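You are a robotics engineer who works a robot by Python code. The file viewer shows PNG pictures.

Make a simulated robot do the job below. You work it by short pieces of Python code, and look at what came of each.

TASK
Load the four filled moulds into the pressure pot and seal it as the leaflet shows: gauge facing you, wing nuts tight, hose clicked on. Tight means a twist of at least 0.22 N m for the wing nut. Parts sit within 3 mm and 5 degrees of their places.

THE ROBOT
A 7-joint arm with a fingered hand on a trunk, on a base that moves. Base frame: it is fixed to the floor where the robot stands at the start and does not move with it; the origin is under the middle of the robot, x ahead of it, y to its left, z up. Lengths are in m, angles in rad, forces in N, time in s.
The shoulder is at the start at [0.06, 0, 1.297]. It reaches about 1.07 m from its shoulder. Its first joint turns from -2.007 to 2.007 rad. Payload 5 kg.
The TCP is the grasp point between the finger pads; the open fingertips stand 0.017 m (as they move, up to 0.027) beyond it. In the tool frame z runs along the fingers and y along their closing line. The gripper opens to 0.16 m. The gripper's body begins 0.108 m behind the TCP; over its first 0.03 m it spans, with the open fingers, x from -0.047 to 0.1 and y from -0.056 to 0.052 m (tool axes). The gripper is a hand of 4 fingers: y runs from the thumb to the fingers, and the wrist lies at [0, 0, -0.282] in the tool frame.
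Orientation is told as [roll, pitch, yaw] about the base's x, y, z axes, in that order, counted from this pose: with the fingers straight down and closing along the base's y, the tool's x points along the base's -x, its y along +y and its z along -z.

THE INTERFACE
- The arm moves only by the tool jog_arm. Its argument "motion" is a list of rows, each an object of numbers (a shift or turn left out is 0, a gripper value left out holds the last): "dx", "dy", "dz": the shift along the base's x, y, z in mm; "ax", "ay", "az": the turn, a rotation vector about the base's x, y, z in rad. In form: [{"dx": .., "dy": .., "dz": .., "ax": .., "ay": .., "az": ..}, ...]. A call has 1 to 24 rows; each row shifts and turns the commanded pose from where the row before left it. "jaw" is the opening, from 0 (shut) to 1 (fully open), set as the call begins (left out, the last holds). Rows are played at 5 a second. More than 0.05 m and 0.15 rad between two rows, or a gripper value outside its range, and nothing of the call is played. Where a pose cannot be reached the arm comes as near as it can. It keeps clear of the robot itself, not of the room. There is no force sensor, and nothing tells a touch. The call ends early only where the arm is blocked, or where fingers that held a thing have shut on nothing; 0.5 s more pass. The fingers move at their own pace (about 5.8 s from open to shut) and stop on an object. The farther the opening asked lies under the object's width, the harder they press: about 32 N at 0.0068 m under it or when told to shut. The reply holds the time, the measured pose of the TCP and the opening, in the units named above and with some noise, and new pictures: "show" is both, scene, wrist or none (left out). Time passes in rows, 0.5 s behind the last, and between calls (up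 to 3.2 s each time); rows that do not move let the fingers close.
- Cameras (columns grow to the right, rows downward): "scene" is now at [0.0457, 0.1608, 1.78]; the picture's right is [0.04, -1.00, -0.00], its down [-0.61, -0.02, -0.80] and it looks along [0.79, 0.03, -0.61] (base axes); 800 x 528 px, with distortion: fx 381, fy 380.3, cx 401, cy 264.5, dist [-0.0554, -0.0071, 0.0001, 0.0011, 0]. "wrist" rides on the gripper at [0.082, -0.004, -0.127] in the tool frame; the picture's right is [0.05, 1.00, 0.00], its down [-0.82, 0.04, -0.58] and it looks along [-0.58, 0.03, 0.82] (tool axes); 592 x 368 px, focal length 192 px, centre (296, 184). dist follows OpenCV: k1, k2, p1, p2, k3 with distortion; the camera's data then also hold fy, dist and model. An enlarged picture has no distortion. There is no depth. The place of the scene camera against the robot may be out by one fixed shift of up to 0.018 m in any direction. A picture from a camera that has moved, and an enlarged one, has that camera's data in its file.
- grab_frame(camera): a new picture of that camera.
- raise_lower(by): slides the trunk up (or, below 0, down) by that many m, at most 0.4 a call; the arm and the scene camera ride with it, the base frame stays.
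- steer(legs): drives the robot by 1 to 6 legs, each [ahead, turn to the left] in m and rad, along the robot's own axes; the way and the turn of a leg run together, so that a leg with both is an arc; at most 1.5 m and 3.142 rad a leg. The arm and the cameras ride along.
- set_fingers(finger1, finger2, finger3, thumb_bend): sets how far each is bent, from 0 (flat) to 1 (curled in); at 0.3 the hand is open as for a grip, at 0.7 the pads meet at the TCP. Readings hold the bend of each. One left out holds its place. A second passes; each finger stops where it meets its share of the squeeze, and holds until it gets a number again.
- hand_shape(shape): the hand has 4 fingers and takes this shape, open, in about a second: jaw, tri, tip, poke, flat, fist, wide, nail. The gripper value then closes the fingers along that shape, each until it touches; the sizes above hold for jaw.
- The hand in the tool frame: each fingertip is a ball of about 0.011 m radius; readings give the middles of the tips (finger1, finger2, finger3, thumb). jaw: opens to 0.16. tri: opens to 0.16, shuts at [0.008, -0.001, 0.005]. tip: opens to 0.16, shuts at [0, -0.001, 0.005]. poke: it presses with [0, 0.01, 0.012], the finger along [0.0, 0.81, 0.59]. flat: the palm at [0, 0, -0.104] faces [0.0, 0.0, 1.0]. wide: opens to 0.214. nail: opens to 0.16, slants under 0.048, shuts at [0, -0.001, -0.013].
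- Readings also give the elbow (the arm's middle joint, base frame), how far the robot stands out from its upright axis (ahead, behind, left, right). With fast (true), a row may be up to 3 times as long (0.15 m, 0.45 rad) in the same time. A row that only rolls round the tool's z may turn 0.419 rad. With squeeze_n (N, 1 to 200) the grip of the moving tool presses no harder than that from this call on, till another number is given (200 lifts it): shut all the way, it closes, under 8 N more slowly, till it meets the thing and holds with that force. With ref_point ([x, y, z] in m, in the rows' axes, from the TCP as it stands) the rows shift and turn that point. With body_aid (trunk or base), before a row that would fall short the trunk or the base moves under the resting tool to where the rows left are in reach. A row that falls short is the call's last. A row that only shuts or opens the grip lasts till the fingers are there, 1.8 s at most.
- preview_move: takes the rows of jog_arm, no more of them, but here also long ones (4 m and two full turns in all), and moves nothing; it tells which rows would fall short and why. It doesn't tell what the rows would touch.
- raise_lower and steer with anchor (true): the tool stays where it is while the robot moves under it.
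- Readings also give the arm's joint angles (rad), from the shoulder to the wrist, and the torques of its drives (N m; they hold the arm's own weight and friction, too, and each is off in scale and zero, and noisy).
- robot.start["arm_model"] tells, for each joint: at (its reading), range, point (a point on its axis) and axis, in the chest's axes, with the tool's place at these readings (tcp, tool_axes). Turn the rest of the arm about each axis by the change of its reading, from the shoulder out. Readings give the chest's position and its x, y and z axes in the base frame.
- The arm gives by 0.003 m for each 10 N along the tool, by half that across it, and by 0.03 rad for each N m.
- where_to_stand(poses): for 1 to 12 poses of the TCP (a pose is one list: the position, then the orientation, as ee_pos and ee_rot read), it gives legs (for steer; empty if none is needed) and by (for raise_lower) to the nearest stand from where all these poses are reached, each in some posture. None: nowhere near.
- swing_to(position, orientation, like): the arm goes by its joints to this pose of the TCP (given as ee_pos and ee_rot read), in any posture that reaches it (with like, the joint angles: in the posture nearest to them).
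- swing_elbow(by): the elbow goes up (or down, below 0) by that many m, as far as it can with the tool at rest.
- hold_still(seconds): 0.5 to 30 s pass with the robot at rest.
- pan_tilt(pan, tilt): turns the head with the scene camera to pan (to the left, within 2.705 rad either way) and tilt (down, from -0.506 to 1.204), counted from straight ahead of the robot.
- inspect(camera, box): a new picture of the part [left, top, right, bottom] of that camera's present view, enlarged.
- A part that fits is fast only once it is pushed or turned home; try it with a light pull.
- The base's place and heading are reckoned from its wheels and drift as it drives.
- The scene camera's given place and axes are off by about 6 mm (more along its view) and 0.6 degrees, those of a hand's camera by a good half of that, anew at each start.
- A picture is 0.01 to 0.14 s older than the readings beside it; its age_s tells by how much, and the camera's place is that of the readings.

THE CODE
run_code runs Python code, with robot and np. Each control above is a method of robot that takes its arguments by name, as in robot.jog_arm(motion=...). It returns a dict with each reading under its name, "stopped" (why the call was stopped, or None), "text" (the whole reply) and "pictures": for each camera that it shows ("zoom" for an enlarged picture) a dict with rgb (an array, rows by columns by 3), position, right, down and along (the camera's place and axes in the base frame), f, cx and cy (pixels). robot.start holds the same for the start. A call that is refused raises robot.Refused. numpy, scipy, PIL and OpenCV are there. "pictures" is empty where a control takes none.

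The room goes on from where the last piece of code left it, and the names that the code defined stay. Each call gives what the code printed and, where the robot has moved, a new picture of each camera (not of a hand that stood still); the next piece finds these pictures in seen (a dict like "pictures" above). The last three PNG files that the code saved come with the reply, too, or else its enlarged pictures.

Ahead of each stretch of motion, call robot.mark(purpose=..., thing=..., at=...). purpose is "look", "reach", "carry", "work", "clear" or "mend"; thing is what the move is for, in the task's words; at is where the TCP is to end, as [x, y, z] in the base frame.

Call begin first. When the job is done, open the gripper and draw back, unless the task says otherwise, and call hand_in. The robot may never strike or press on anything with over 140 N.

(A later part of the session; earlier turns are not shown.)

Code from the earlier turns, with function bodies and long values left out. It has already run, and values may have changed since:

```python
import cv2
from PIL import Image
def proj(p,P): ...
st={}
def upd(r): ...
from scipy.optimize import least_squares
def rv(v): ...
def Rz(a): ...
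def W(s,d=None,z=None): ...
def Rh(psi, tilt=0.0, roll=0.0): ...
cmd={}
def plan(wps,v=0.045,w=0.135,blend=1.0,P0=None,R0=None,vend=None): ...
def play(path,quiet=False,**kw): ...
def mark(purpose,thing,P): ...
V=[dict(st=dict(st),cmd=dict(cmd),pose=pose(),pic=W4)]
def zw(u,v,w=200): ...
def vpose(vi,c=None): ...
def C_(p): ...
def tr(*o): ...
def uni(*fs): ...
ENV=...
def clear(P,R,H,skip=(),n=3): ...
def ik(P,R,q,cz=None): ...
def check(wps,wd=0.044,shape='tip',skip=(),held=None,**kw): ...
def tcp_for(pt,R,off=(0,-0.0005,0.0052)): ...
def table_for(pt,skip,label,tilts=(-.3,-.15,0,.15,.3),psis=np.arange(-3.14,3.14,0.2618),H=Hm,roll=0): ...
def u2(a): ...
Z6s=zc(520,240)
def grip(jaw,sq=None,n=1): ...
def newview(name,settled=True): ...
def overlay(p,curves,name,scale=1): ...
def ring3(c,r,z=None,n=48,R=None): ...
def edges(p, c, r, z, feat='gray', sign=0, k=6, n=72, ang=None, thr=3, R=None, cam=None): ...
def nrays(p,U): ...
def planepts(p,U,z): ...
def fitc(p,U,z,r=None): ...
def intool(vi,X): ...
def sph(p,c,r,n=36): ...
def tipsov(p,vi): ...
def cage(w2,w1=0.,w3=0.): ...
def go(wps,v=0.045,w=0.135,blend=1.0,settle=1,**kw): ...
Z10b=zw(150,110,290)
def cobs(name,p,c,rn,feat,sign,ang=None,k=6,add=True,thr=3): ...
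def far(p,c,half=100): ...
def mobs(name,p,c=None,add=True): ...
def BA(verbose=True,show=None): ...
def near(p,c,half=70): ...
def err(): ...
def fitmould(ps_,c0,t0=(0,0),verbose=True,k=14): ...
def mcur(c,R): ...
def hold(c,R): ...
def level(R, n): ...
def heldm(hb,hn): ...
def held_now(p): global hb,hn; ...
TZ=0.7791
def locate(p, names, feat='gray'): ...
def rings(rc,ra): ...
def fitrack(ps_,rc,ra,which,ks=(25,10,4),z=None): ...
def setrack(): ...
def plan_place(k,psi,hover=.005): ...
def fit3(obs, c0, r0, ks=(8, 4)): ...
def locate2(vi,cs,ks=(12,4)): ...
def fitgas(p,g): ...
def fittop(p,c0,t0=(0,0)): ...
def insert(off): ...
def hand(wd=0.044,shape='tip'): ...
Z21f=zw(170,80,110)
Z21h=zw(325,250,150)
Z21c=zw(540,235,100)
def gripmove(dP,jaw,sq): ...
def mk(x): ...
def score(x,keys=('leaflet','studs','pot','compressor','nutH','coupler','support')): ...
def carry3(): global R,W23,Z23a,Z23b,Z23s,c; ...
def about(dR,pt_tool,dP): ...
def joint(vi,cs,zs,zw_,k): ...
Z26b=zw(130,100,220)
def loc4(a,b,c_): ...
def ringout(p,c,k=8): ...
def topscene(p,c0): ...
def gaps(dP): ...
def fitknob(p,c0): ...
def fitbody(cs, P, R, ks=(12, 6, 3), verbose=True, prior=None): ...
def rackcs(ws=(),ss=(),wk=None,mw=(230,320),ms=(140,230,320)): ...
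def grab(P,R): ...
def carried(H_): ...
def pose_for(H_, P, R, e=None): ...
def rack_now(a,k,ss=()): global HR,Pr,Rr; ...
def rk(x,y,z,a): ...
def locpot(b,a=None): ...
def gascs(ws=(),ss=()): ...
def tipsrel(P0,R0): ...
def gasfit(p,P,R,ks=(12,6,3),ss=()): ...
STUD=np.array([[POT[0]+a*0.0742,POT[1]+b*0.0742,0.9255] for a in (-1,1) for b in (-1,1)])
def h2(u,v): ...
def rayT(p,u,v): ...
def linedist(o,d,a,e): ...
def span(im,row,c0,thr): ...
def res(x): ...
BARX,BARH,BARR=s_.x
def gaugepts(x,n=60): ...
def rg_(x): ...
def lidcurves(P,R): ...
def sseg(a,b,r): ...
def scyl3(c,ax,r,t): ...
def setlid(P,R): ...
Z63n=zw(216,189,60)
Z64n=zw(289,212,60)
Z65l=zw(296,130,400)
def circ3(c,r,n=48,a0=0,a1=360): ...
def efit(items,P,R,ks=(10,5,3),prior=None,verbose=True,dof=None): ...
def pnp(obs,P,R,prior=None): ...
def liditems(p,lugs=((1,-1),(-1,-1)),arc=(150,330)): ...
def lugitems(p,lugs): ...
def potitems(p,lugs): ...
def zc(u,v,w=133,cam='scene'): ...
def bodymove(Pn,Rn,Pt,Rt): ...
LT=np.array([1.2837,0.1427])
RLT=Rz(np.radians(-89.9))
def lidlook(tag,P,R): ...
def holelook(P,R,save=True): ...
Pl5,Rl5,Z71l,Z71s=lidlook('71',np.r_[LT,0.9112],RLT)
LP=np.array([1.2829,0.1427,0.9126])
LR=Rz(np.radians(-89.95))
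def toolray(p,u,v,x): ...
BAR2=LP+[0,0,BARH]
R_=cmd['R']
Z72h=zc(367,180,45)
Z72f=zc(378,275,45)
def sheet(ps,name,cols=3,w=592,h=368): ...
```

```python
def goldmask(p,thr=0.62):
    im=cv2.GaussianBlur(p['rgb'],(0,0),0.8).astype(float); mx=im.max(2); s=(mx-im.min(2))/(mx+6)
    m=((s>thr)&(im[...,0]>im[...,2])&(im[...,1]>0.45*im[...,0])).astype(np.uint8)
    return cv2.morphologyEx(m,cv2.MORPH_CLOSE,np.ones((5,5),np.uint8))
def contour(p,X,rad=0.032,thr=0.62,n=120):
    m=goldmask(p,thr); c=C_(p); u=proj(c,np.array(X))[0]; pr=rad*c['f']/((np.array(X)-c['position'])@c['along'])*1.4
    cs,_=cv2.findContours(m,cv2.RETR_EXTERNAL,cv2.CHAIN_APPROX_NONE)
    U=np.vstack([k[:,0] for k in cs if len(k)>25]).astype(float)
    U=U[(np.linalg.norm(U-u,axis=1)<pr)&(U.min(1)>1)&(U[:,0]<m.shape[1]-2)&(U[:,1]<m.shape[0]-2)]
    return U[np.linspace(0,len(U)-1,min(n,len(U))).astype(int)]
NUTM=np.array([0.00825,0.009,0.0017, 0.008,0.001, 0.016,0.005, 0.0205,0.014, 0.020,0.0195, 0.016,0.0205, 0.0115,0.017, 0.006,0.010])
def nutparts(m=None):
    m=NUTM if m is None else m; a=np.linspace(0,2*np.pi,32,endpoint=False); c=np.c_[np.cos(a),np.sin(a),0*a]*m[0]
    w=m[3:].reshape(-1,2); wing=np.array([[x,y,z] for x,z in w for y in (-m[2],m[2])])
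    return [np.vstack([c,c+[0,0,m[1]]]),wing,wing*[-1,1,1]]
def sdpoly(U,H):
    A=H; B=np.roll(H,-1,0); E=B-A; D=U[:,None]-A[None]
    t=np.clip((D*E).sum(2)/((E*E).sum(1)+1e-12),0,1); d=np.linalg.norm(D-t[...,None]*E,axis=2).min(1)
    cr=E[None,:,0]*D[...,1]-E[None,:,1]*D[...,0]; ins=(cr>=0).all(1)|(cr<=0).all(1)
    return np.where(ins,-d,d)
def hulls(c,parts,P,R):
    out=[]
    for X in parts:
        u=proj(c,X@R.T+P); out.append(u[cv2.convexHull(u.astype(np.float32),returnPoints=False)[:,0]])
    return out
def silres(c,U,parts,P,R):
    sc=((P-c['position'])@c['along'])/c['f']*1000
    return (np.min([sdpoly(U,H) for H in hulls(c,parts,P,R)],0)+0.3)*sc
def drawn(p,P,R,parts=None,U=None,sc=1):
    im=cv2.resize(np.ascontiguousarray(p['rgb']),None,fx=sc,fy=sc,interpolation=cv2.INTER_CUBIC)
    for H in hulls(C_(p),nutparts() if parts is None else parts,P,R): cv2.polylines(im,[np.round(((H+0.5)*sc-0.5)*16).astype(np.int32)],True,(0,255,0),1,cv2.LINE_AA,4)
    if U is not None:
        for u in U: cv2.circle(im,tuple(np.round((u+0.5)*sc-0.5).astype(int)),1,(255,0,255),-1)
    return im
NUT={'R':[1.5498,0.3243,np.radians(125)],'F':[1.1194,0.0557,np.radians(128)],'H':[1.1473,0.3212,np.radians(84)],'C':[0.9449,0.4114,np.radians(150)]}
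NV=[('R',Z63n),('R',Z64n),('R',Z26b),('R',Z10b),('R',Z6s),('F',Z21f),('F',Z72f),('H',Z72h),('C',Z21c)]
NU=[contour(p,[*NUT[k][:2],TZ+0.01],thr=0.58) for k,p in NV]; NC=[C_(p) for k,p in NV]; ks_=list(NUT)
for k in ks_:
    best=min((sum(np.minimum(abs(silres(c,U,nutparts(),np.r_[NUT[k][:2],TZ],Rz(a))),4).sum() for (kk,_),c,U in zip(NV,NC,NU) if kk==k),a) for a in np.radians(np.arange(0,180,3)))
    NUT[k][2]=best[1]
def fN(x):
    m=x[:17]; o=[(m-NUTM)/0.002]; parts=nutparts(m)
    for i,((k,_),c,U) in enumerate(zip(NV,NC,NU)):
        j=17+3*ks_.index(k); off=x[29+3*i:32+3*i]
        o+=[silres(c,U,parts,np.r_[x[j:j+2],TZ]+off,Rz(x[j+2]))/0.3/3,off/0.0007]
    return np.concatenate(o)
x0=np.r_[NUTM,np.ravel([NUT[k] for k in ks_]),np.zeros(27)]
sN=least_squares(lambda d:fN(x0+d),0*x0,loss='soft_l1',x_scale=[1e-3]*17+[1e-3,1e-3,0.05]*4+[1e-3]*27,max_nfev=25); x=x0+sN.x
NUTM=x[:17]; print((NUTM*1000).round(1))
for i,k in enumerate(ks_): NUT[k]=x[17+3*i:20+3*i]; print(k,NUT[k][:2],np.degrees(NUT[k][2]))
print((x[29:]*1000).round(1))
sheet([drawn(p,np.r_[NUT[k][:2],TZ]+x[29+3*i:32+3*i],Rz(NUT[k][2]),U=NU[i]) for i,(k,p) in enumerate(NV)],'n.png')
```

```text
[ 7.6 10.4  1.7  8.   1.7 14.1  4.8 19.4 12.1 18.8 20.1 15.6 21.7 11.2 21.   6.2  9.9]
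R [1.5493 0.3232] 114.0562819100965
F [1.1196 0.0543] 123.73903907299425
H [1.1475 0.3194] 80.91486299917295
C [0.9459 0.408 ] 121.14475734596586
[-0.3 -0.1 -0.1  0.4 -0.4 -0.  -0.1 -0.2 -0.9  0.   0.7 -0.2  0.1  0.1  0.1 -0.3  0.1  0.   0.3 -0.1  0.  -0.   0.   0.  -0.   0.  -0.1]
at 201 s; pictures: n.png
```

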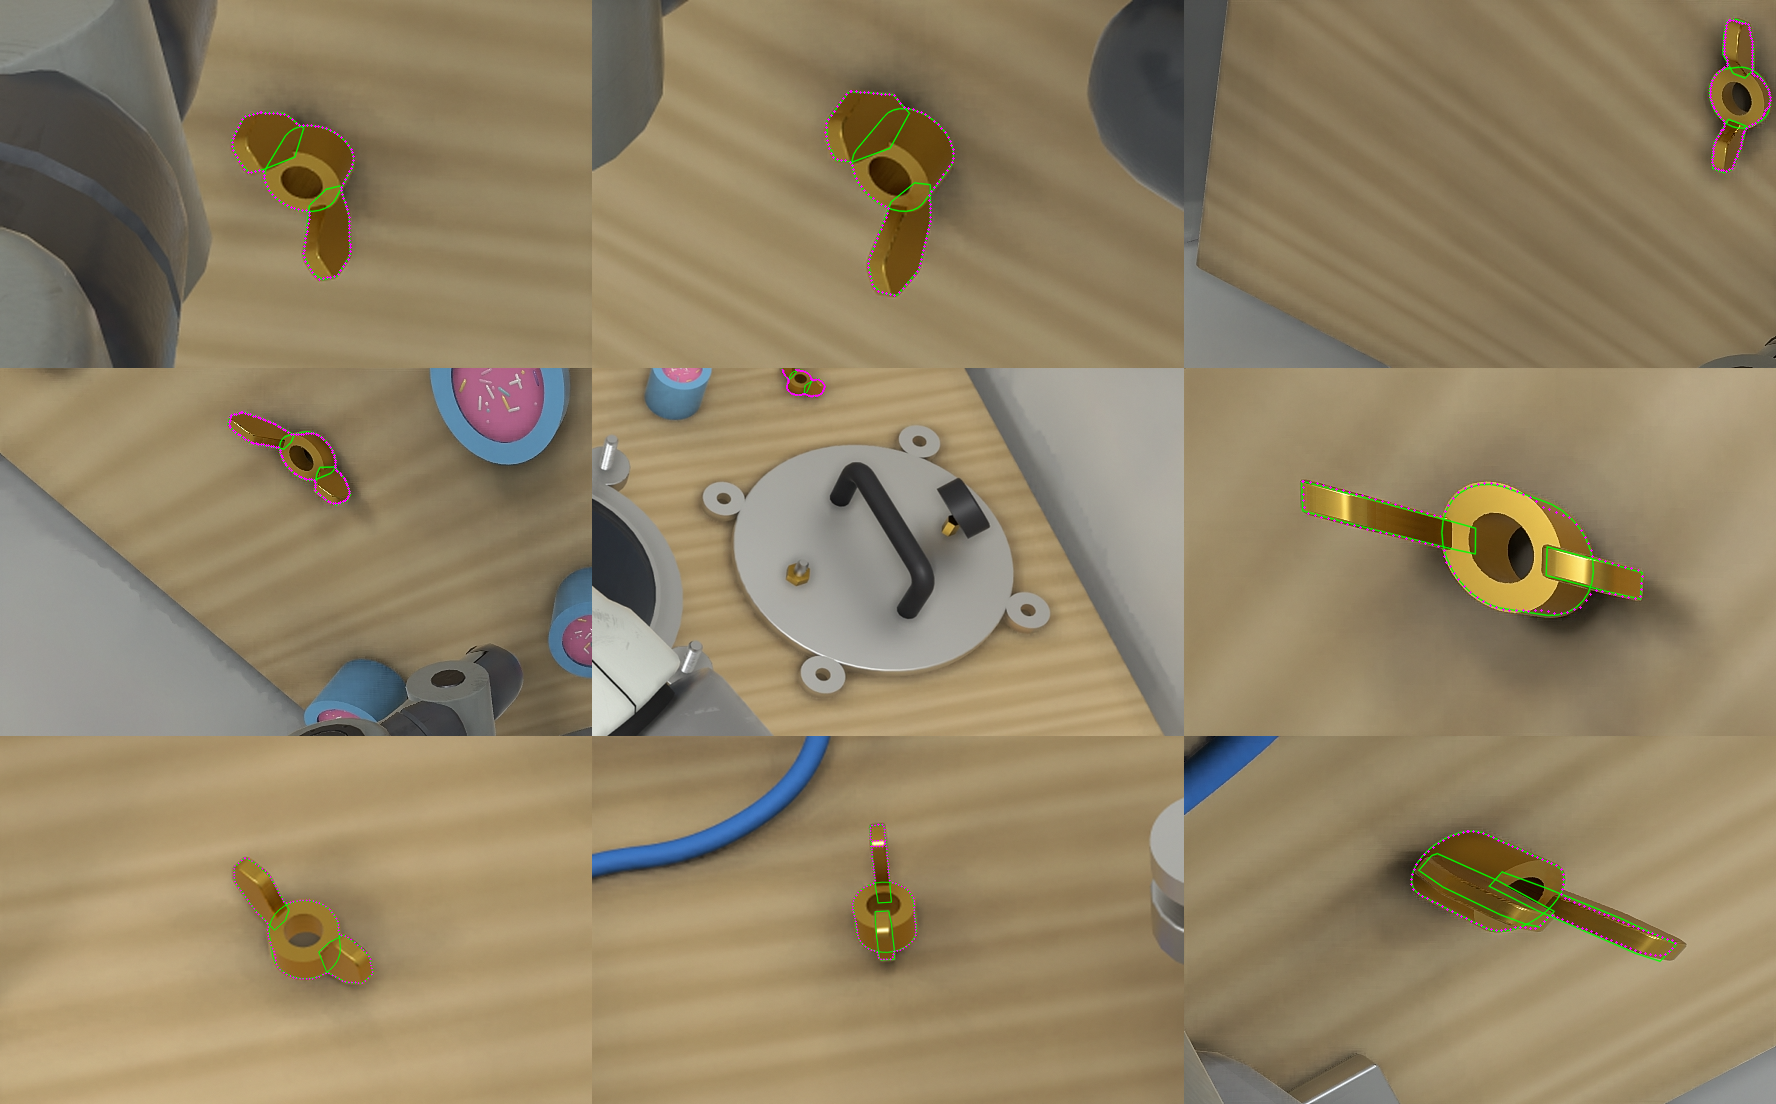

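```python
P0_,R0_=cmd['P'].copy(),cmd['R'].copy()
seq=[(0.0015,0.0005),(0.004,0.002),(0.0085,0.004),(0.0145,0.0045),(0.022,0.003),(0.034,0.001),(0.052,0.001)]
path=[(P0_-u*R0_[:,2]+y*R0_[:,1],R0_) for u,y in seq]
tail=plan([((1.31,0.18,1.025),Rh(np.radians(12),0,np.radians(22))),((1.40,0.225,1.03),Rh(np.radians(45),0,np.radians(10)))],P0=path[-1][0],R0=R0_)
print(type(tail[0]),len(tail),tail[0])
mark('clear','lid',(1.40,0.225,1.03))
play(path+list(tail),jaw=0.15)
W72=newview('72'); Z72s=zc(447,195,140)
LP,LR=efit(lugitems(Z72s,((1,-1),(-1,-1),(-1,1),(1,1)))[::2],LP,LR,ks=(8,4,3),prior=[1,1,0.0002,0.004,0.004,1])
overlay(Z72s,lidcurves(LP,LR)+[STUD],'o2.png',2)
```

```text
<class 'tuple'> 9 (array([1.2871, 0.1605, 0.9886]), array([[-0.9989, -0.0433,  0.0181],
       [-0.0462,  0.8458, -0.5315],
       [ 0.0077, -0.5317, -0.8469]]))
t 204.2 stop None | cmd [1.4   0.225 1.03 ] fk-cmd [-2.6  0.   0.7] ee-cmd [-2.  -0.3 -0.2] rot err [0.003 0.004 0.002] w 0.0242
   q [0.347, 0.3, 0.124, 1.728, -0.607, 1.429, -1.389] tau [-2.5, -17.08, -1.48, -12.5, -0.32, 0.04, 0.09] chest z 1.0863 elbow [ 1.27  -0.101  1.445]
cam-derived minus cmd [-1.4  0.6 -0.3] [0.0043 0.0032 0.0039] readings minus cmd [-2.3 -0.1  0.3] [0.0029 0.0036 0.0021]
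pose [1.2831 0.1437 0.9126] yaw -89.84 normal [ 0.001 -0.002] ['29/30', '29/29', '28/28', '26/26']
at 204 s; pictures: scene, wrist, o2.png
```

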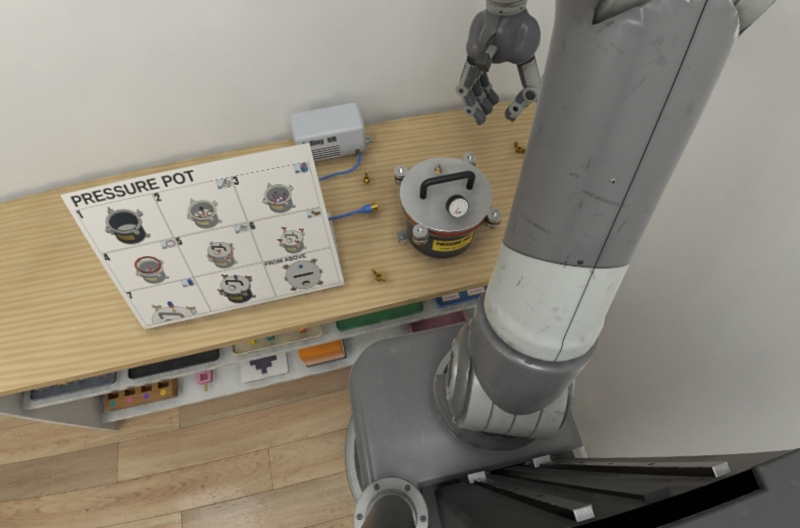

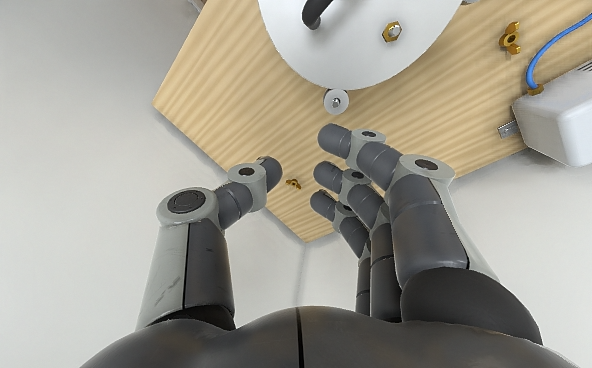

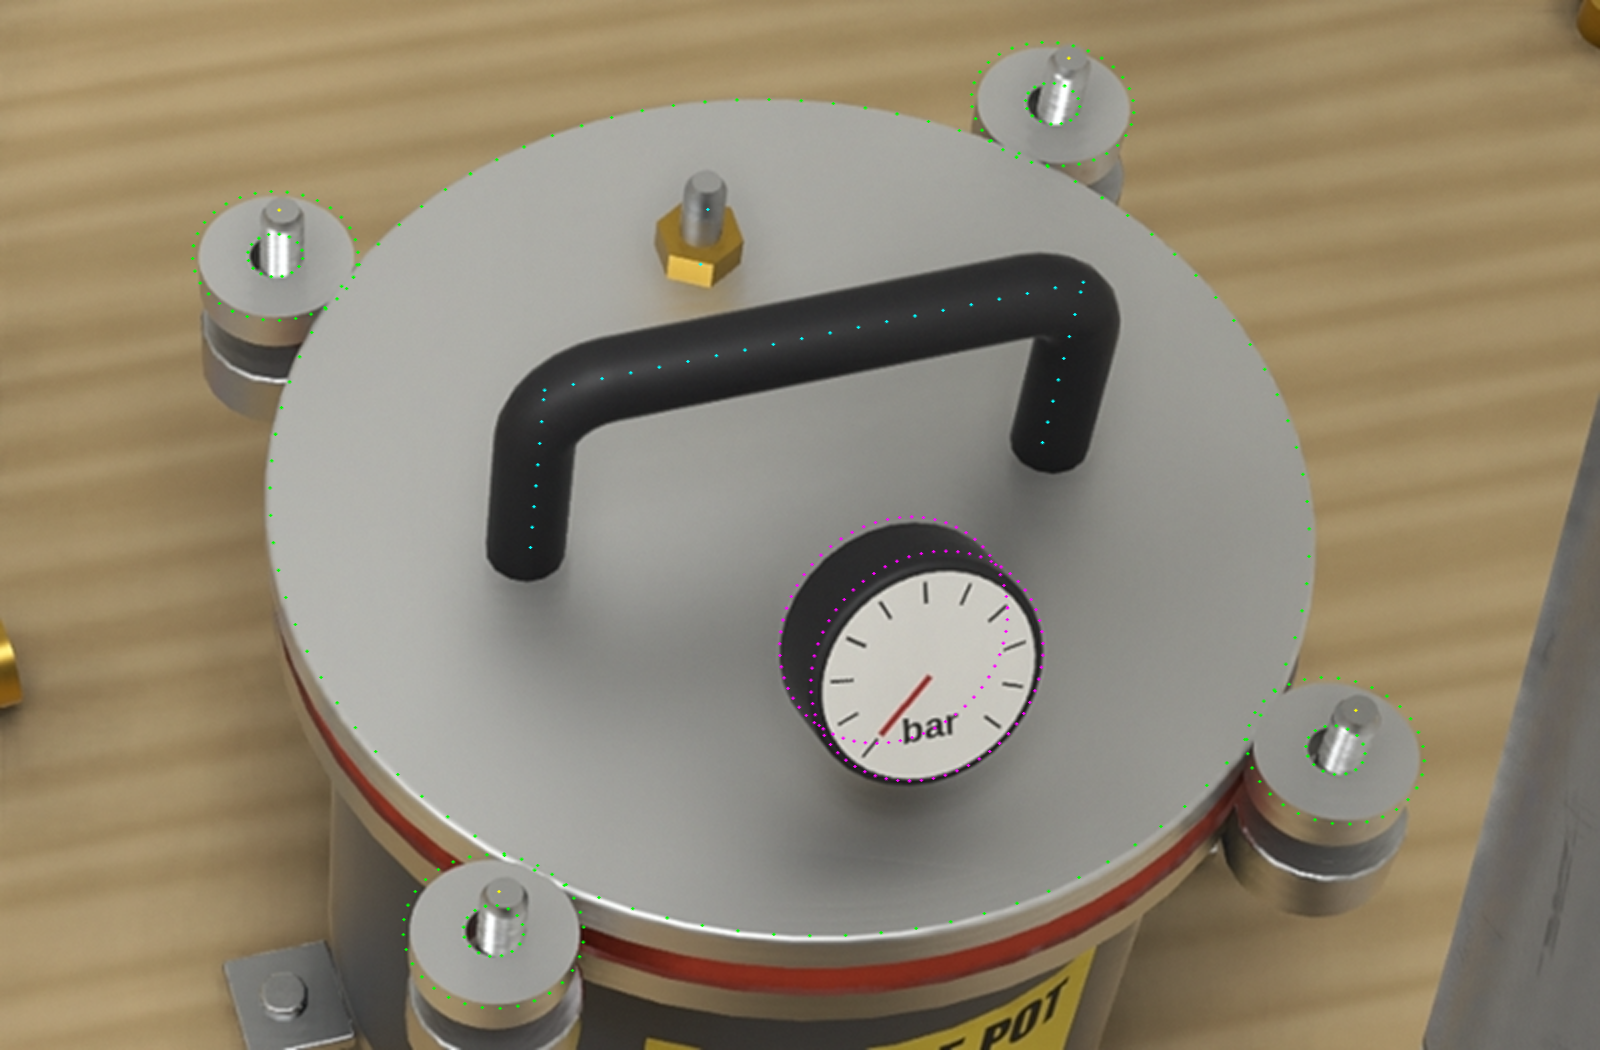

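```python
Z72n=zw(392,35,60); Z72b=zw(336,100,50); Z72nh=zw(512,45,90); Z72r=zw(293,183,50); Z72sn=zc(438,170,50)
sheet([Z72n,Z72b,Z72nh,Z72r,Z72sn],'n.png')
LP=np.array([1.2829,0.1432,0.9124]); LR=Rz(np.radians(-89.9)); setlid(LP,LR)
def chain(pts,rs,n=4):
    out=[]
    for (a,b,r) in zip(pts[:-1],pts[1:],rs): out+= [np.r_[np.array(a)*(1-t)+np.array(b)*t,r] for t in np.linspace(0,1,n)]
    return np.array(out)
_hand2=hand
def hand(wd=0.044,shape='tip'):
    H=dict(_hand2(wd,'tip' if shape=='droop' else shape))
    yb=-(0.012+wd/2); H['th']=chain([(0,-0.04,-0.108),(0,-0.046+0.5*yb if wd<0.1 else -0.08,-0.05),(0,yb-0.015+0.14*wd,-0.018),(0,yb,0.004)],(0.016,0.0145,0.0132))
    if shape=='droop':
        for k,x in (('f1',0.03),('f3',-0.03)): H[k]=np.vstack([H[k],chain([(x,0.04,-0.108),(x,0.072,-0.058),(x,0.088,-0.02),(x,0.094,0.006)],(0.012,0.013,0.012)),[[x,0.11,-0.003,0.012]]])
    return H
print(np.array(_hand2(0.02,'tip')['f1']).round(3))
ST={'FL':STUD[0,:2]+[0.0004,-0.0002],'BL':STUD[1,:2]+[0.0002,0],'FR':STUD[2,:2]+[0.0004,0],'BR':STUD[3,:2]+[0.0,0]}
ROLLN=np.radians(-5.5)
def nutgrip(base,psi,side=1,h=0.0172,rho=0.015):
    R=Rh(psi,0,ROLLN); pt=np.array(base,float)+[0,0,h]-side*rho*R[:,0]
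    return tcp_for(pt,R,(0,0.0,0.005)),R
def clr(P,R,H,skip=()):
    E=dict(ENV)
    for k in skip: ENV.pop(k,None)
    try: return clear(P,R,H,n=1)[0]
    finally: ENV.update(E)
Hd=hand(0.003,'droop')
for k,s in ST.items():
    q=np.array(st['joint angles']); out=[]
    for ps in range(160,-221,-20):
        P_,R_=nutgrip(np.r_[s,0.9126],np.radians(ps))
        if ps==160:
            for p0 in (60,100,130): q=ik(*nutgrip(np.r_[s,0.9126],np.radians(p0)),q)[0]
        q=ik(P_,R_,q)[0]; c=clr(P_,R_,Hd,('lid','gasket','studs','pot'))
        out.append('%d:%d%s q7%.1f'%(ps,c[0],c[1][:2],q[6]))
    print(k,np.round(q,2),' | '.join(out))
```

```text
[[ 0.03   0.04  -0.108  0.012]
 [ 0.03   0.049 -0.096  0.012]
 [ 0.03   0.057 -0.083  0.012]
 [ 0.03   0.066 -0.071  0.012]
 [ 0.03   0.075 -0.059  0.012]
 [ 0.03   0.075 -0.059  0.012]
 [ 0.03   0.084 -0.048  0.012]
 [ 0.03   0.092 -0.038  0.012]
 [ 0.03   0.101 -0.027  0.012]
 [ 0.03   0.101 -0.027  0.011]
 [ 0.03   0.11  -0.018  0.011]
 [ 0.03   0.12  -0.01   0.011]]
FL [ 0.18  0.    0.22  2.38 -0.18  0.97  3.52] 160:15ha q7-3.1 | 140:10ha q7-2.8 | 120:16ga q7-2.5 | 100:4ga q7-2.1 | 80:2ga q7-1.8 | 60:9ga q7-1.5 | 40:18ga q7-1.1 | 20:7ha q7-0.7 | 0:-7ha q7-0.3 | -20:-12ha q70.1 | -40:-17ha q70.6 | -60:-15ha q71.0 | -80:-12ga q71.3 | -100:-4ga q71.7 | -120:24ga q72.0 | -140:49ga q72.3 | -160:47ha q72.6 | -180:29ha q72.9 | -200:15ha q73.2 | -220:10ha q73.5
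BL [-0.01  0.33  0.03  1.94 -0.24  1.1   3.51] 160:24ha q7-3.0 | 140:41le q7-2.7 | 120:35le q7-2.4 | 100:40le q7-2.1 | 80:36ni q7-1.7 | 60:31ni q7-1.4 | 40:23ha q7-1.0 | 20:12ha q7-0.6 | 0:10ha q7-0.2 | -20:19ha q70.2 | -40:31ha q70.6 | -60:26ni q71.0 | -80:15ni q71.3 | -100:-9ha q71.7 | -120:-10ha q72.0 | -140:-12ha q72.3 | -160:-15ha q72.6 | -180:-1ha q72.9 | -200:24ha q73.2 | -220:41le q73.5
FR [ 0.51  0.08  0.15  2.29 -0.25  1.01  3.15] 160:21ha q7-3.4 | 140:21ga q7-3.1 | 120:4ga q7-2.8 | 100:-8ga q7-2.5 | 80:-8ha q7-2.2 | 60:-13ga q7-1.9 | 40:-12ha q7-1.5 | 20:-16ha q7-1.2 | 0:-1ha q7-0.8 | -20:25ha q7-0.4 | -40:49ga q70.1 | -60:38ga q70.5 | -80:25ga q70.9 | -100:12ga q71.3 | -120:2ga q71.6 | -140:7ga q71.9 | -160:12ha q72.3 | -180:11ha q72.6 | -200:21ha q72.9 | -220:21ga q73.1
BR [ 0.25  0.38  0.    1.87 -0.27  1.15  3.21] 160:-13ha q7-3.3 | 140:-16ha q7-3.0 | 120:-16ha q7-2.7 | 100:7ni q7-2.4 | 80:16ni q7-2.0 | 60:38ni q7-1.7 | 40:62ha q7-1.3 | 20:47ha q7-1.0 | 0:30ha q7-0.6 | -20:15ha q7-0.2 | -40:9ha q70.2 | -60:17ha q70.6 | -80:31ha q71.0 | -100:32ni q71.3 | -120:35ni q71.7 | -140:32ha q72.0 | -160:8ha q72.3 | -180:-6ha q72.6 | -200:-13ha q72.9 | -220:-16ha q73.2
at 204 s; pictures: n.png
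```

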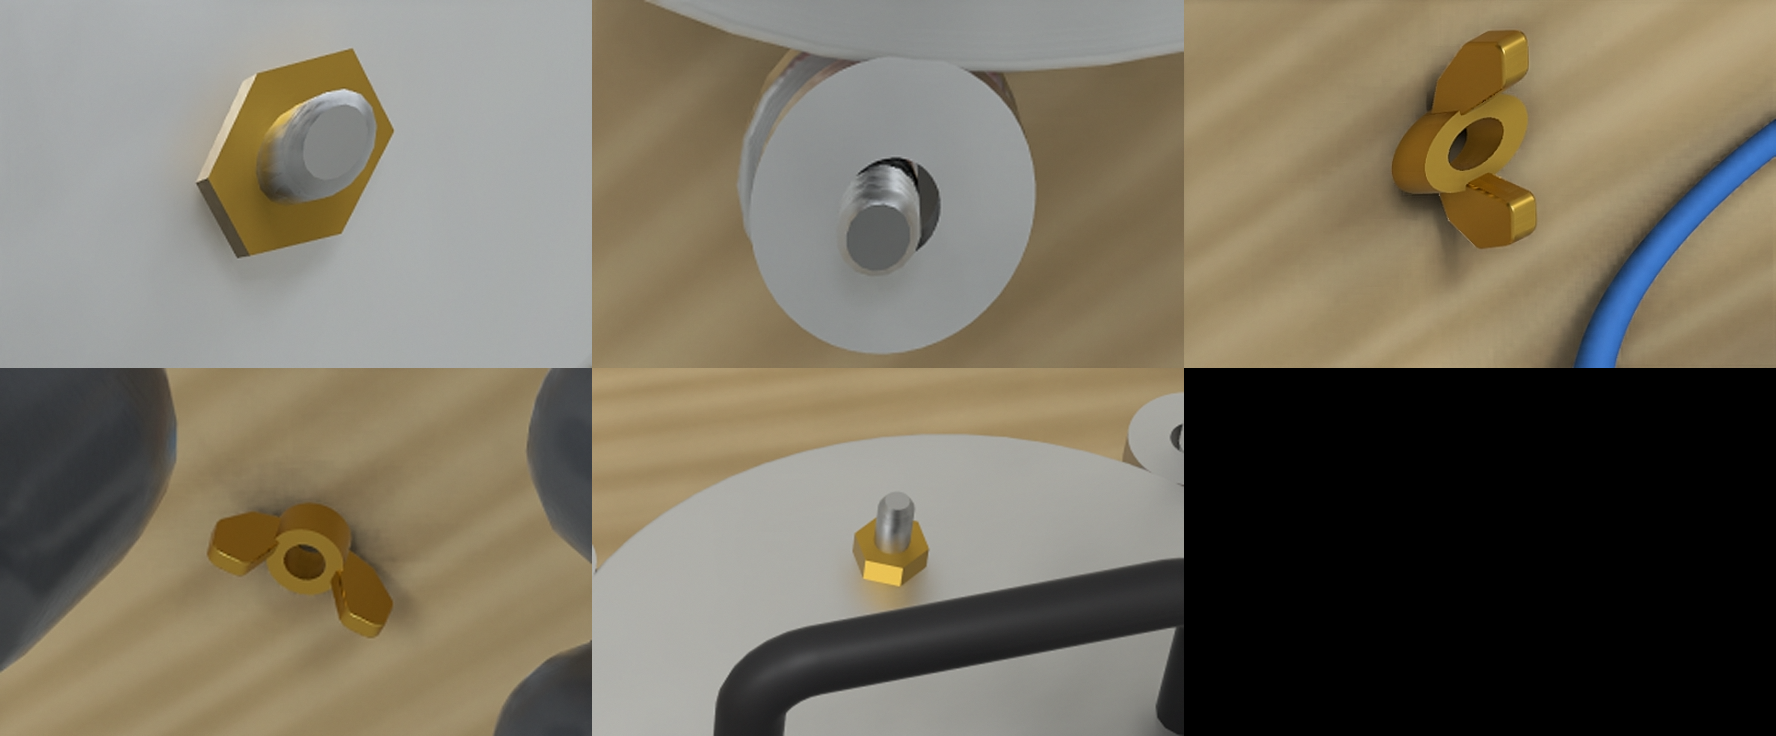

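```python
print('nipple top',tr((Z72n,336,142),(Z72s,*h2(707,182)),(Z72sn,(896-592)*800/592,(501-368)*525/368)))
print('stud BR',tr((Z72b,878-592,237),(Z72s,*h2(1070,58))))
NV=[('R',Z63n),('R',Z64n),('R',Z72r),('R',Z10b),('H',Z72nh),('F',Z21f),('F',Z72f),('H',Z72h),('C',Z21c)]
NU=[contour(p,[*NUT[k][:2],TZ+0.01],thr=0.58) for k,p in NV]; NC=[C_(p) for k,p in NV]
x0=np.r_[NUTM,np.ravel([NUT[k] for k in ks_]),np.zeros(27)]
sN=least_squares(lambda d:fN(x0+d),0*x0,loss='soft_l1',x_scale=[1e-3]*17+[1e-3,1e-3,0.05]*4+[1e-3]*27,max_nfev=25); x=x0+sN.x
NUTM=x[:17]; print((NUTM*1000).round(1))
for i,k in enumerate(ks_): NUT[k]=x[17+3*i:20+3*i]; print(k,NUT[k][:2],np.degrees(NUT[k][2]))
print((x[29:]*1000).round(1))
sheet([drawn(p,np.r_[NUT[k][:2],TZ]+x[29+3*i:32+3*i],Rz(NUT[k][2])) for i,(k,p) in enumerate(NV)],'n.png')
```

```text
nipple top (array([1.283 , 0.2002, 0.9313]), [0.0003, 0.0003, 0.0001])
stud BR (array([1.3584, 0.2179, 0.9245]), [0.0001, 0.0001])
[ 7.7 10.5  1.7  8.4  2.1 13.9  4.5 19.5 12.2 18.8 20.3 15.4 22.  11.2 21.1  6.3  9.8]
R [1.5497 0.3235] 114.08520001710514
F [1.1197 0.0543] 123.71654561270611
H [1.1483 0.3205] 80.55670902052269
C [0.9458 0.4083] 121.04873040234871
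[-0.6 -0.3 -0.4  0.1 -0.5 -0.3  0.7  0.4  0.6 -0.2  0.3 -0.6  0.8  0.6  0.1 -0.3  0.1 -0.1  0.3 -0.1  0.  -0.8 -0.6 -0.5 -0.   0.  -0.3]
at 204 s; pictures: n.png
```

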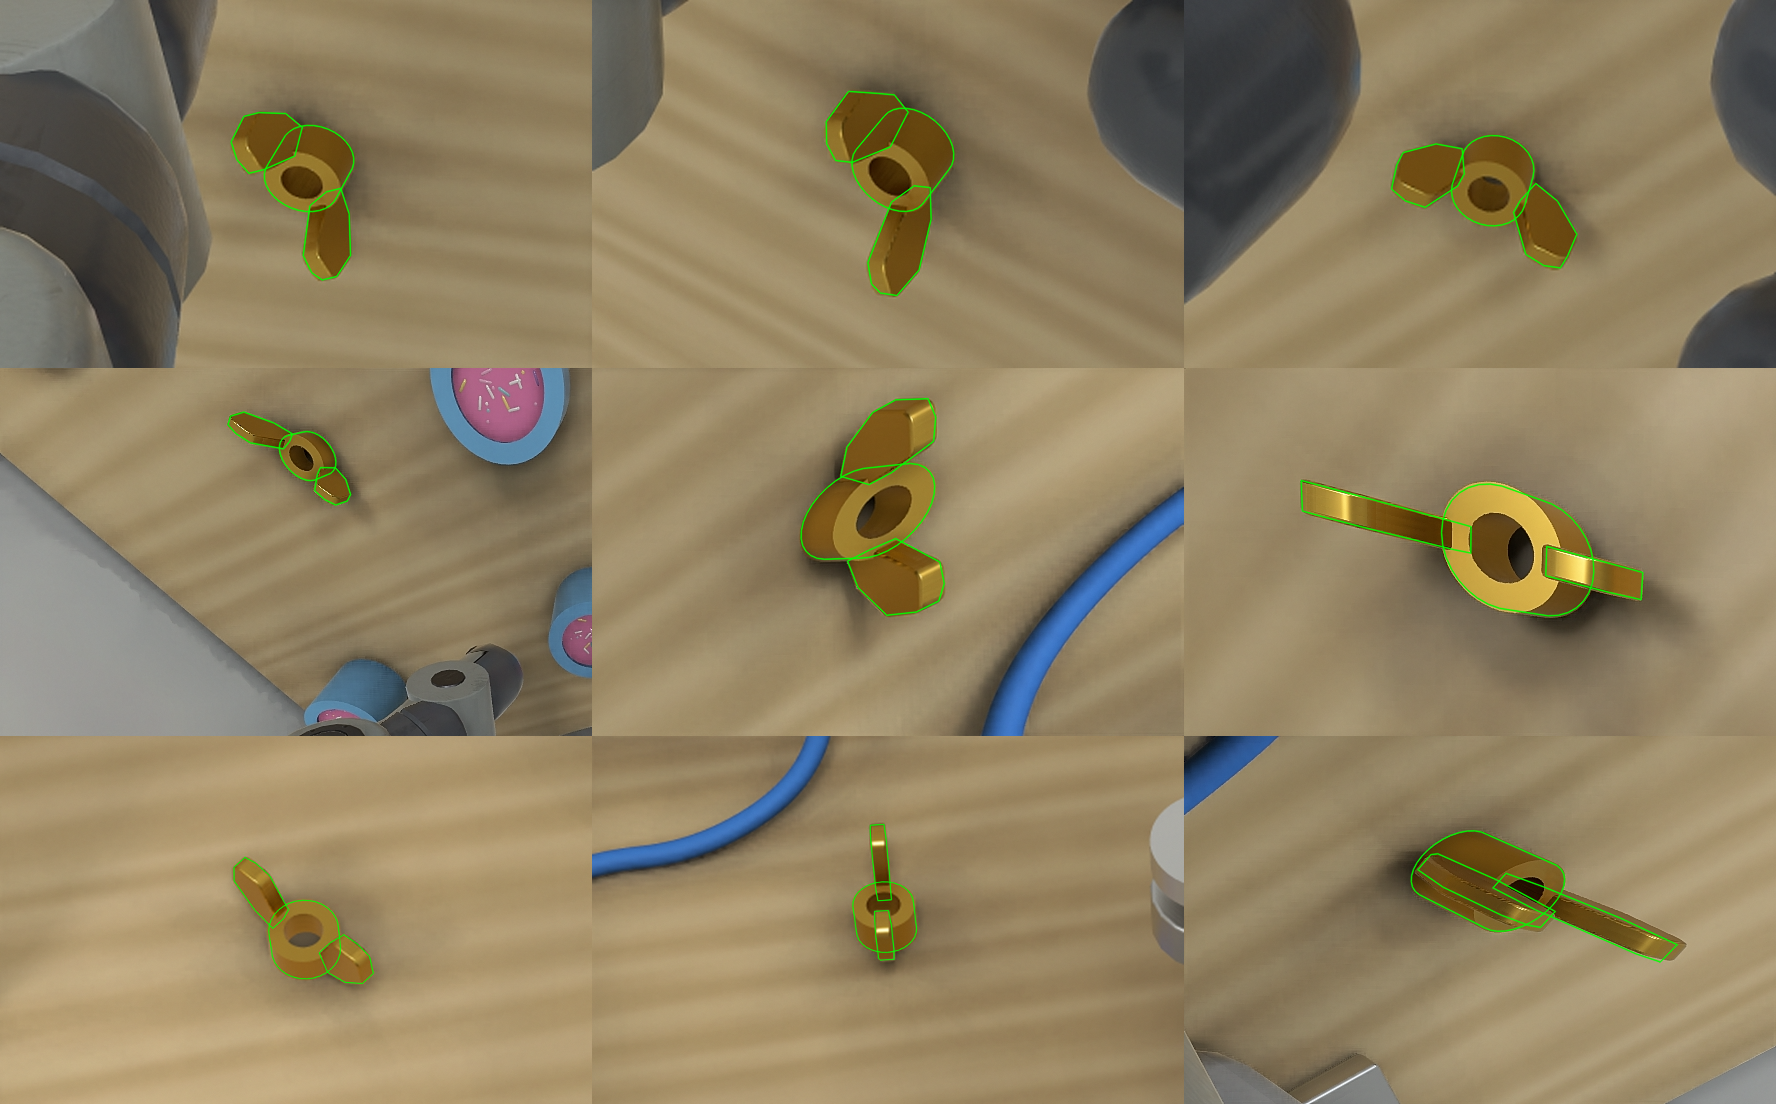

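```python
NIP=np.array([1.283,0.2000,0.9318])
ENV['nipple']=uni(sseg(NIP-[0,0,0.019],NIP-[0,0,0.003],0.004),scyl3(NIP-[0,0,0.016],[0,0,1],0.009,0.003))
def nutfit(ps,P,R,prior=(0.02,0.02,0.0005,0.002,0.002,1),thr=0.58,offs=False,verbose=True,rad=0.03):
    P=np.array(P,float); cs=[C_(p) for p in ps]; Us=[contour(p,P+0.011*R[:,2],rad=rad,thr=thr,n=160) for p in ps]; parts=nutparts()
    def f_(x,asym=False):
        o=[silres(c,U,parts,P+x[:3],rv(x[3:])@R) for c,U in zip(cs,Us)]
        return np.concatenate(o+[x/np.array(prior)*0.3])
    x=np.zeros(6)
    for fs in (1.0,0.3,0.15):
        s=least_squares(lambda x:np.r_[np.sign(r_:=f_(x)[:-6])*fs*np.sqrt(np.log1p((r_/fs)**2)),f_(x)[-6:]],x,x_scale=[1e-3]*3+[0.05]*3,diff_step=None,max_nfev=30); x=s.x
    r_=f_(x)[:-6]; P=P+x[:3]; R=rv(x[3:])@R
    if verbose: print('nut',P.round(4),'yaw %.1f'%np.degrees(np.arctan2(R[1,0],R[0,0])),'normal',R[:2,2].round(3),'%d/%d'%((abs(r_)<0.3).sum(),len(r_)))
    return P,R
def zat(X,w,cam='wrist'):
    """zoom centred on a table-frame point"""
    p=(zw(296,184,592) if cam=='wrist' else None)
    if cam=='wrist':
        u=proj(C_(p),np.array(X,float))[0]; return zw(*u,w)
    s=robot.grab_frame(camera='scene')['pictures']['scene']; u=proj(s,W(np.array(X,float)))[0]; return zc(*(u+SCD),w)
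s=robot.grab_frame(camera='scene')['pictures']['scene']; SCD=np.array([438.3,166])-proj(s,W(NIP))[0]; print(SCD)
def nutbase(k): return np.r_[NUT[k][:2],TZ]
GP,GR=nutgrip(nutbase('R'),NUT['R'][2],rho=0.0147)
wp=[((1.49,0.29,0.985),Rh(np.radians(85),0,0.03),0.03),(GP+[0,0,0.09],GR,0.035),(GP+[0,0,0.03],GR,0.025)]
check(wp,wd=0.1,shape='tip')
mark('reach','wing nut',GP)
upd(robot.hand_shape(shape='tip'))
go(wp,jaw=0.11,squeeze_n=10)
W73=newview('73'); Z73n=zat(nutbase('R')+[0,0,0.012],130)
Pn,Rn=nutfit([Z73n],nutbase('R'),Rz(NUT['R'][2])); print(st['fingertips'],err())
Image.fromarray(drawn(Z73n,Pn,Rn,sc=2)).save('o.png')
```

```text
[-6.3475 -3.9564]
14 rows; clearance [(29, 'table', 'th', 13), (33, 'nutR', 'th', 13), (51, 'wallR', 'th', 11), (56, 'lid', 'f1', 8), (56, 'studs', 'f1', 7), (83, 'gasket', 'f1', 7)]
   q end [ 0.59  0.93  0.16  1.2  -0.44  1.29 -2.84  0.  ] min [ 0.36  0.31  0.12  1.19 -0.61  1.29 -2.86  0.  ] max [ 0.59  0.93  0.16  1.72 -0.44  1.42 -1.43  0.  ]
14 rows: every row is in reach
t 208.6 stop None | cmd [1.5442 0.3371 0.8313] fk-cmd [-2.1  2.2  1.1] ee-cmd [-2.   1.9 -1. ] rot err [ 0.003 -0.001  0.002] w 0.0168
   q [0.663, 0.948, 0.304, 1.204, -0.574, 1.292, -2.765] tau [-1.44, -28.53, 0.63, -11.12, -0.02, 0.24, 0.24] chest z 1.0862 elbow [1.425 0.023 1.281]
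cam-derived minus cmd [-2.5  2.1 -0. ] [ 0.0002 -0.0016  0.0027] readings minus cmd [-2.1  2.   0.1] [ 0.0028 -0.0013  0.0016]
nut [1.5489 0.3244 0.779 ] yaw 114.3 normal [0. 0.] 115/160
[[0.0296, 0.1189, -0.0087], [0.0001, 0.0173, 0.0054], [-0.0301, 0.1206, -0.0124], [0.0001, -0.022, 0.0029]] [-0.0022  0.0021  0.    ]
at 209 s; pictures: scene, wrist, o.png
```

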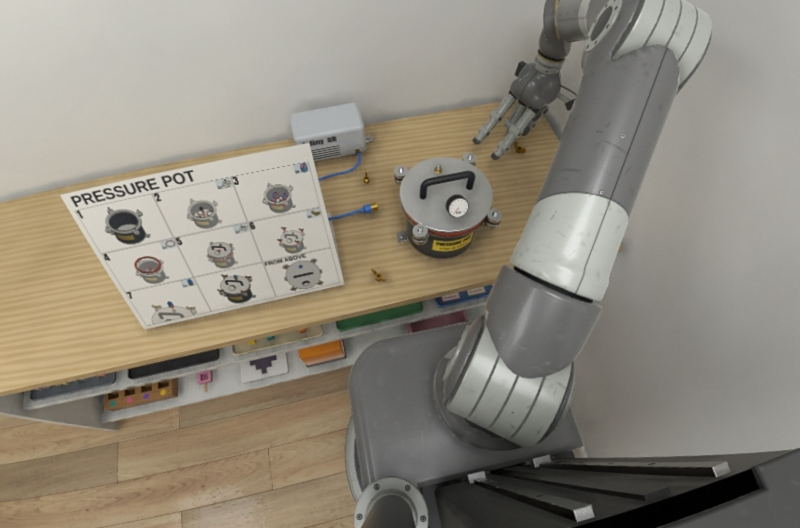

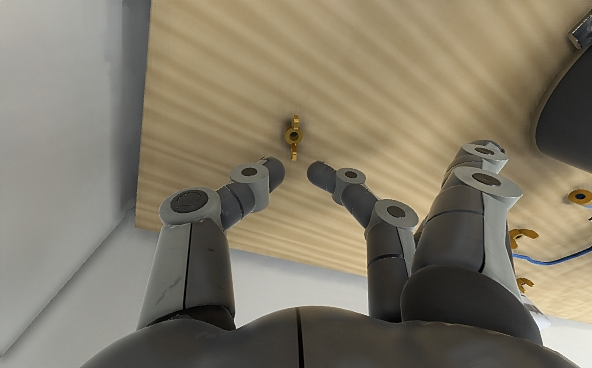

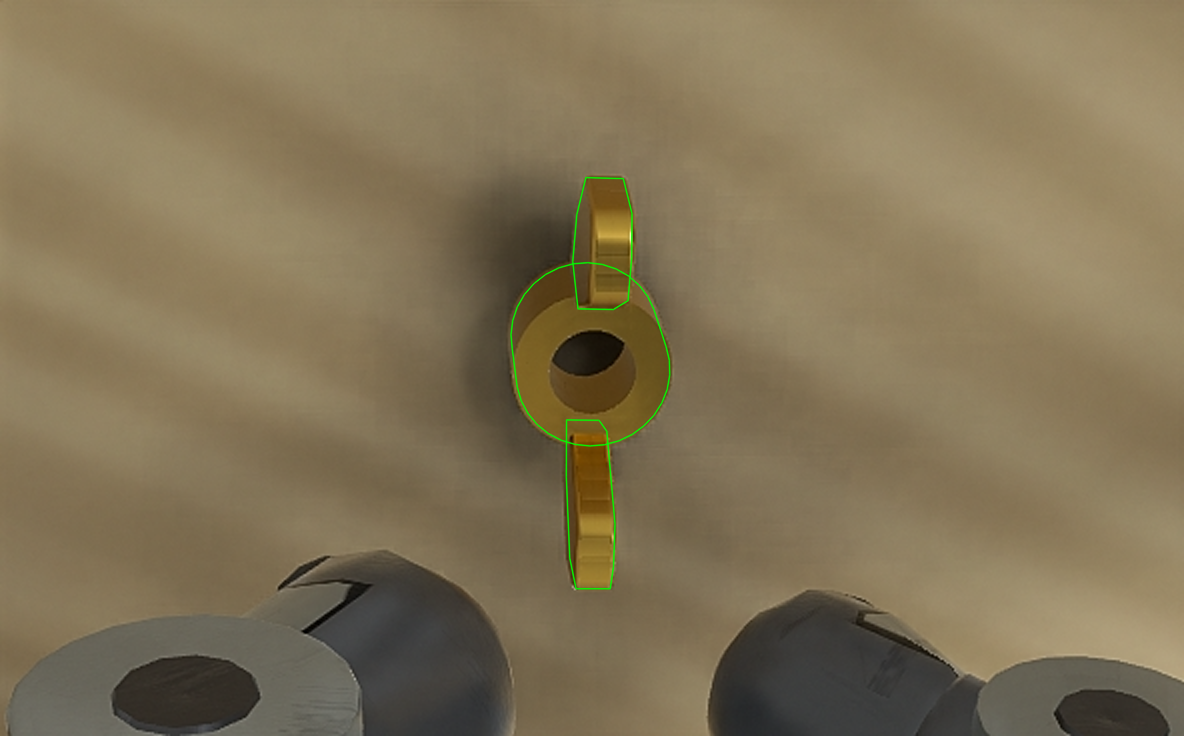

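```python
def wingpt(Pn,Rn,rho=0.0147,h=0.0172):
    sg=np.sign(Rn[:,0]@cmd['R'][:,0]); return Pn+Rn@[-sg*rho,0,h]
def moveto(X,pt):
    """command position that puts tool point pt on the table point X (as seen from the last view)"""
    Pv,Rv=vpose(len(V)-1); return cmd['P']+X-(Pv+Rv@np.array(pt,float))
PIN=np.array([0,-0.001,0.0042])
go([(moveto(wingpt(Pn,Rn),PIN)+[-0.0003,0.0005,0.0003],None,0.012)])
W74=newview('74'); Z74n=zw(296,150,130)
Pn,Rn=nutfit([Z74n],Pn,Rn); print(st['fingertips'],err(),intool(len(V)-1,wingpt(Pn,Rn)))
Z74s=zat(Pn+[0,0,0.02],66,'scene')
Image.fromarray(drawn(Z74n,Pn,Rn,sc=2)).save('o.png'); Image.fromarray(drawn(Z74s,Pn,Rn,sc=1)).save('o2.png')
```

```text
t 210.0 stop None | cmd [1.5442 0.336  0.8007] fk-cmd [0.4 0.1 0.1] ee-cmd [-0.5  0.6  0.3] rot err [ 0.004 -0.005  0.   ] w 0.0178
   q [0.667, 0.988, 0.3, 1.216, -0.567, 1.229, -2.74] tau [-1.66, -25.88, 0.82, -9.41, 0.2, 0.24, 0.13] chest z 1.0863 elbow [1.43  0.025 1.267]
cam-derived minus cmd [-1.3  0.3 -0.1] [ 0.0027 -0.0068  0.0017] readings minus cmd [-0.   0.3  0.2] [ 0.0038 -0.0053  0.0003]
nut [1.5489 0.3235 0.7787] yaw 114.0 normal [0. 0.] 121/160
[[0.0303, 0.1252, -0.0149], [0.0001, 0.0195, 0.0058], [-0.0303, 0.1242, -0.0146], [-0.0001, -0.021, 0.0049]] [-0.0005  0.0003  0.0001] [-0.0009  0.      0.0049]
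at 210 s; pictures: scene, wrist, o.png, o2.png
```

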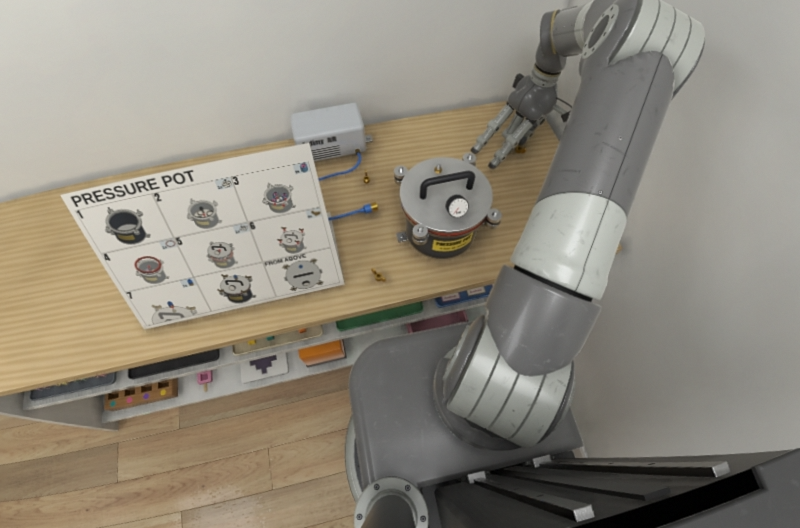

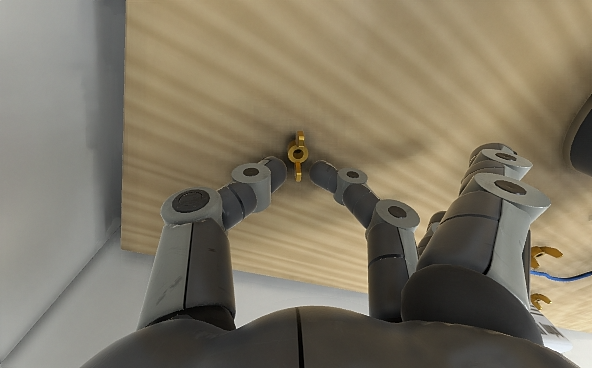

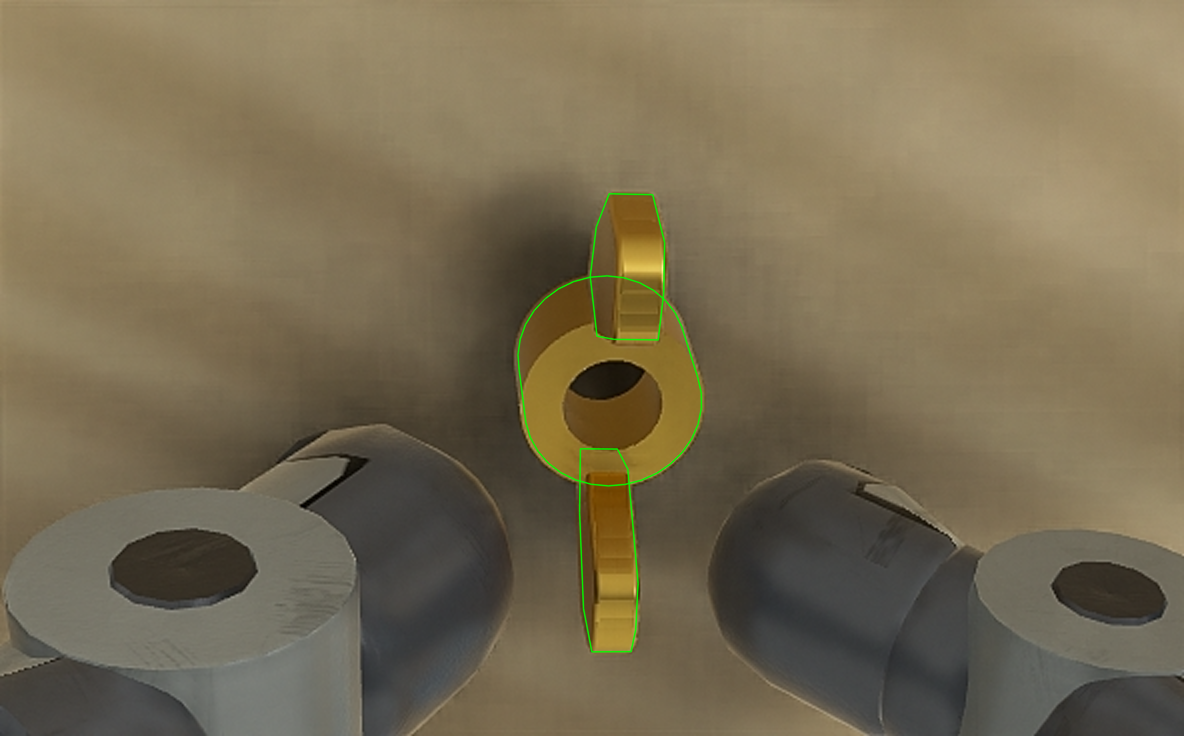

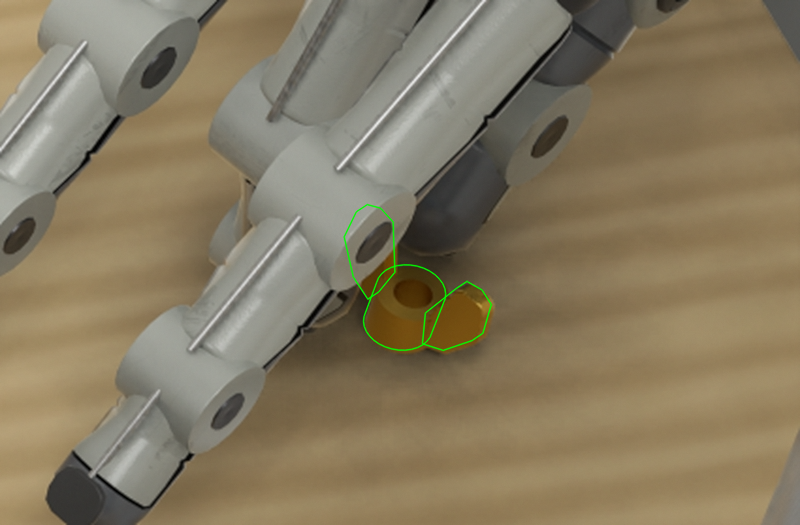

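```python
grip(0,10)
W75=newview('75'); Z75n=zw(296,150,130)
Pn,Rn=nutfit([Z75n],Pn,Rn,prior=(0.02,0.02,0.001,0.2,0.2,1)); print(intool(len(V)-1,wingpt(Pn,Rn)))
Z75s=zat(Pn+[0,0,0.02],66,'scene')
Image.fromarray(drawn(Z75n,Pn,Rn,sc=2)).save('o.png'); Image.fromarray(drawn(Z75s,Pn,Rn,sc=1)).save('o2.png')
```

```text
t 211.7 w 0.0007 None tips [[0.0302, 0.112, -0.005], [-0.0002, 0.0083, 0.0064], [-0.03, 0.1124, -0.0049], [-0.0005, -0.0146, 0.0028]] [0.12, 0.71, 0.13, 0.69]
cam-derived minus cmd [-1.1 -0.1 -0.3] [ 0.0036 -0.005   0.0045] readings minus cmd [-0.2  0.1 -0.7] [ 0.002  -0.005   0.0003]
nut [1.5499 0.3236 0.7789] yaw 113.1 normal [-0.006  0.008] 89/160
[-0.001  -0.0012  0.0041]
at 212 s; pictures: scene, wrist, o.png, o2.png
```

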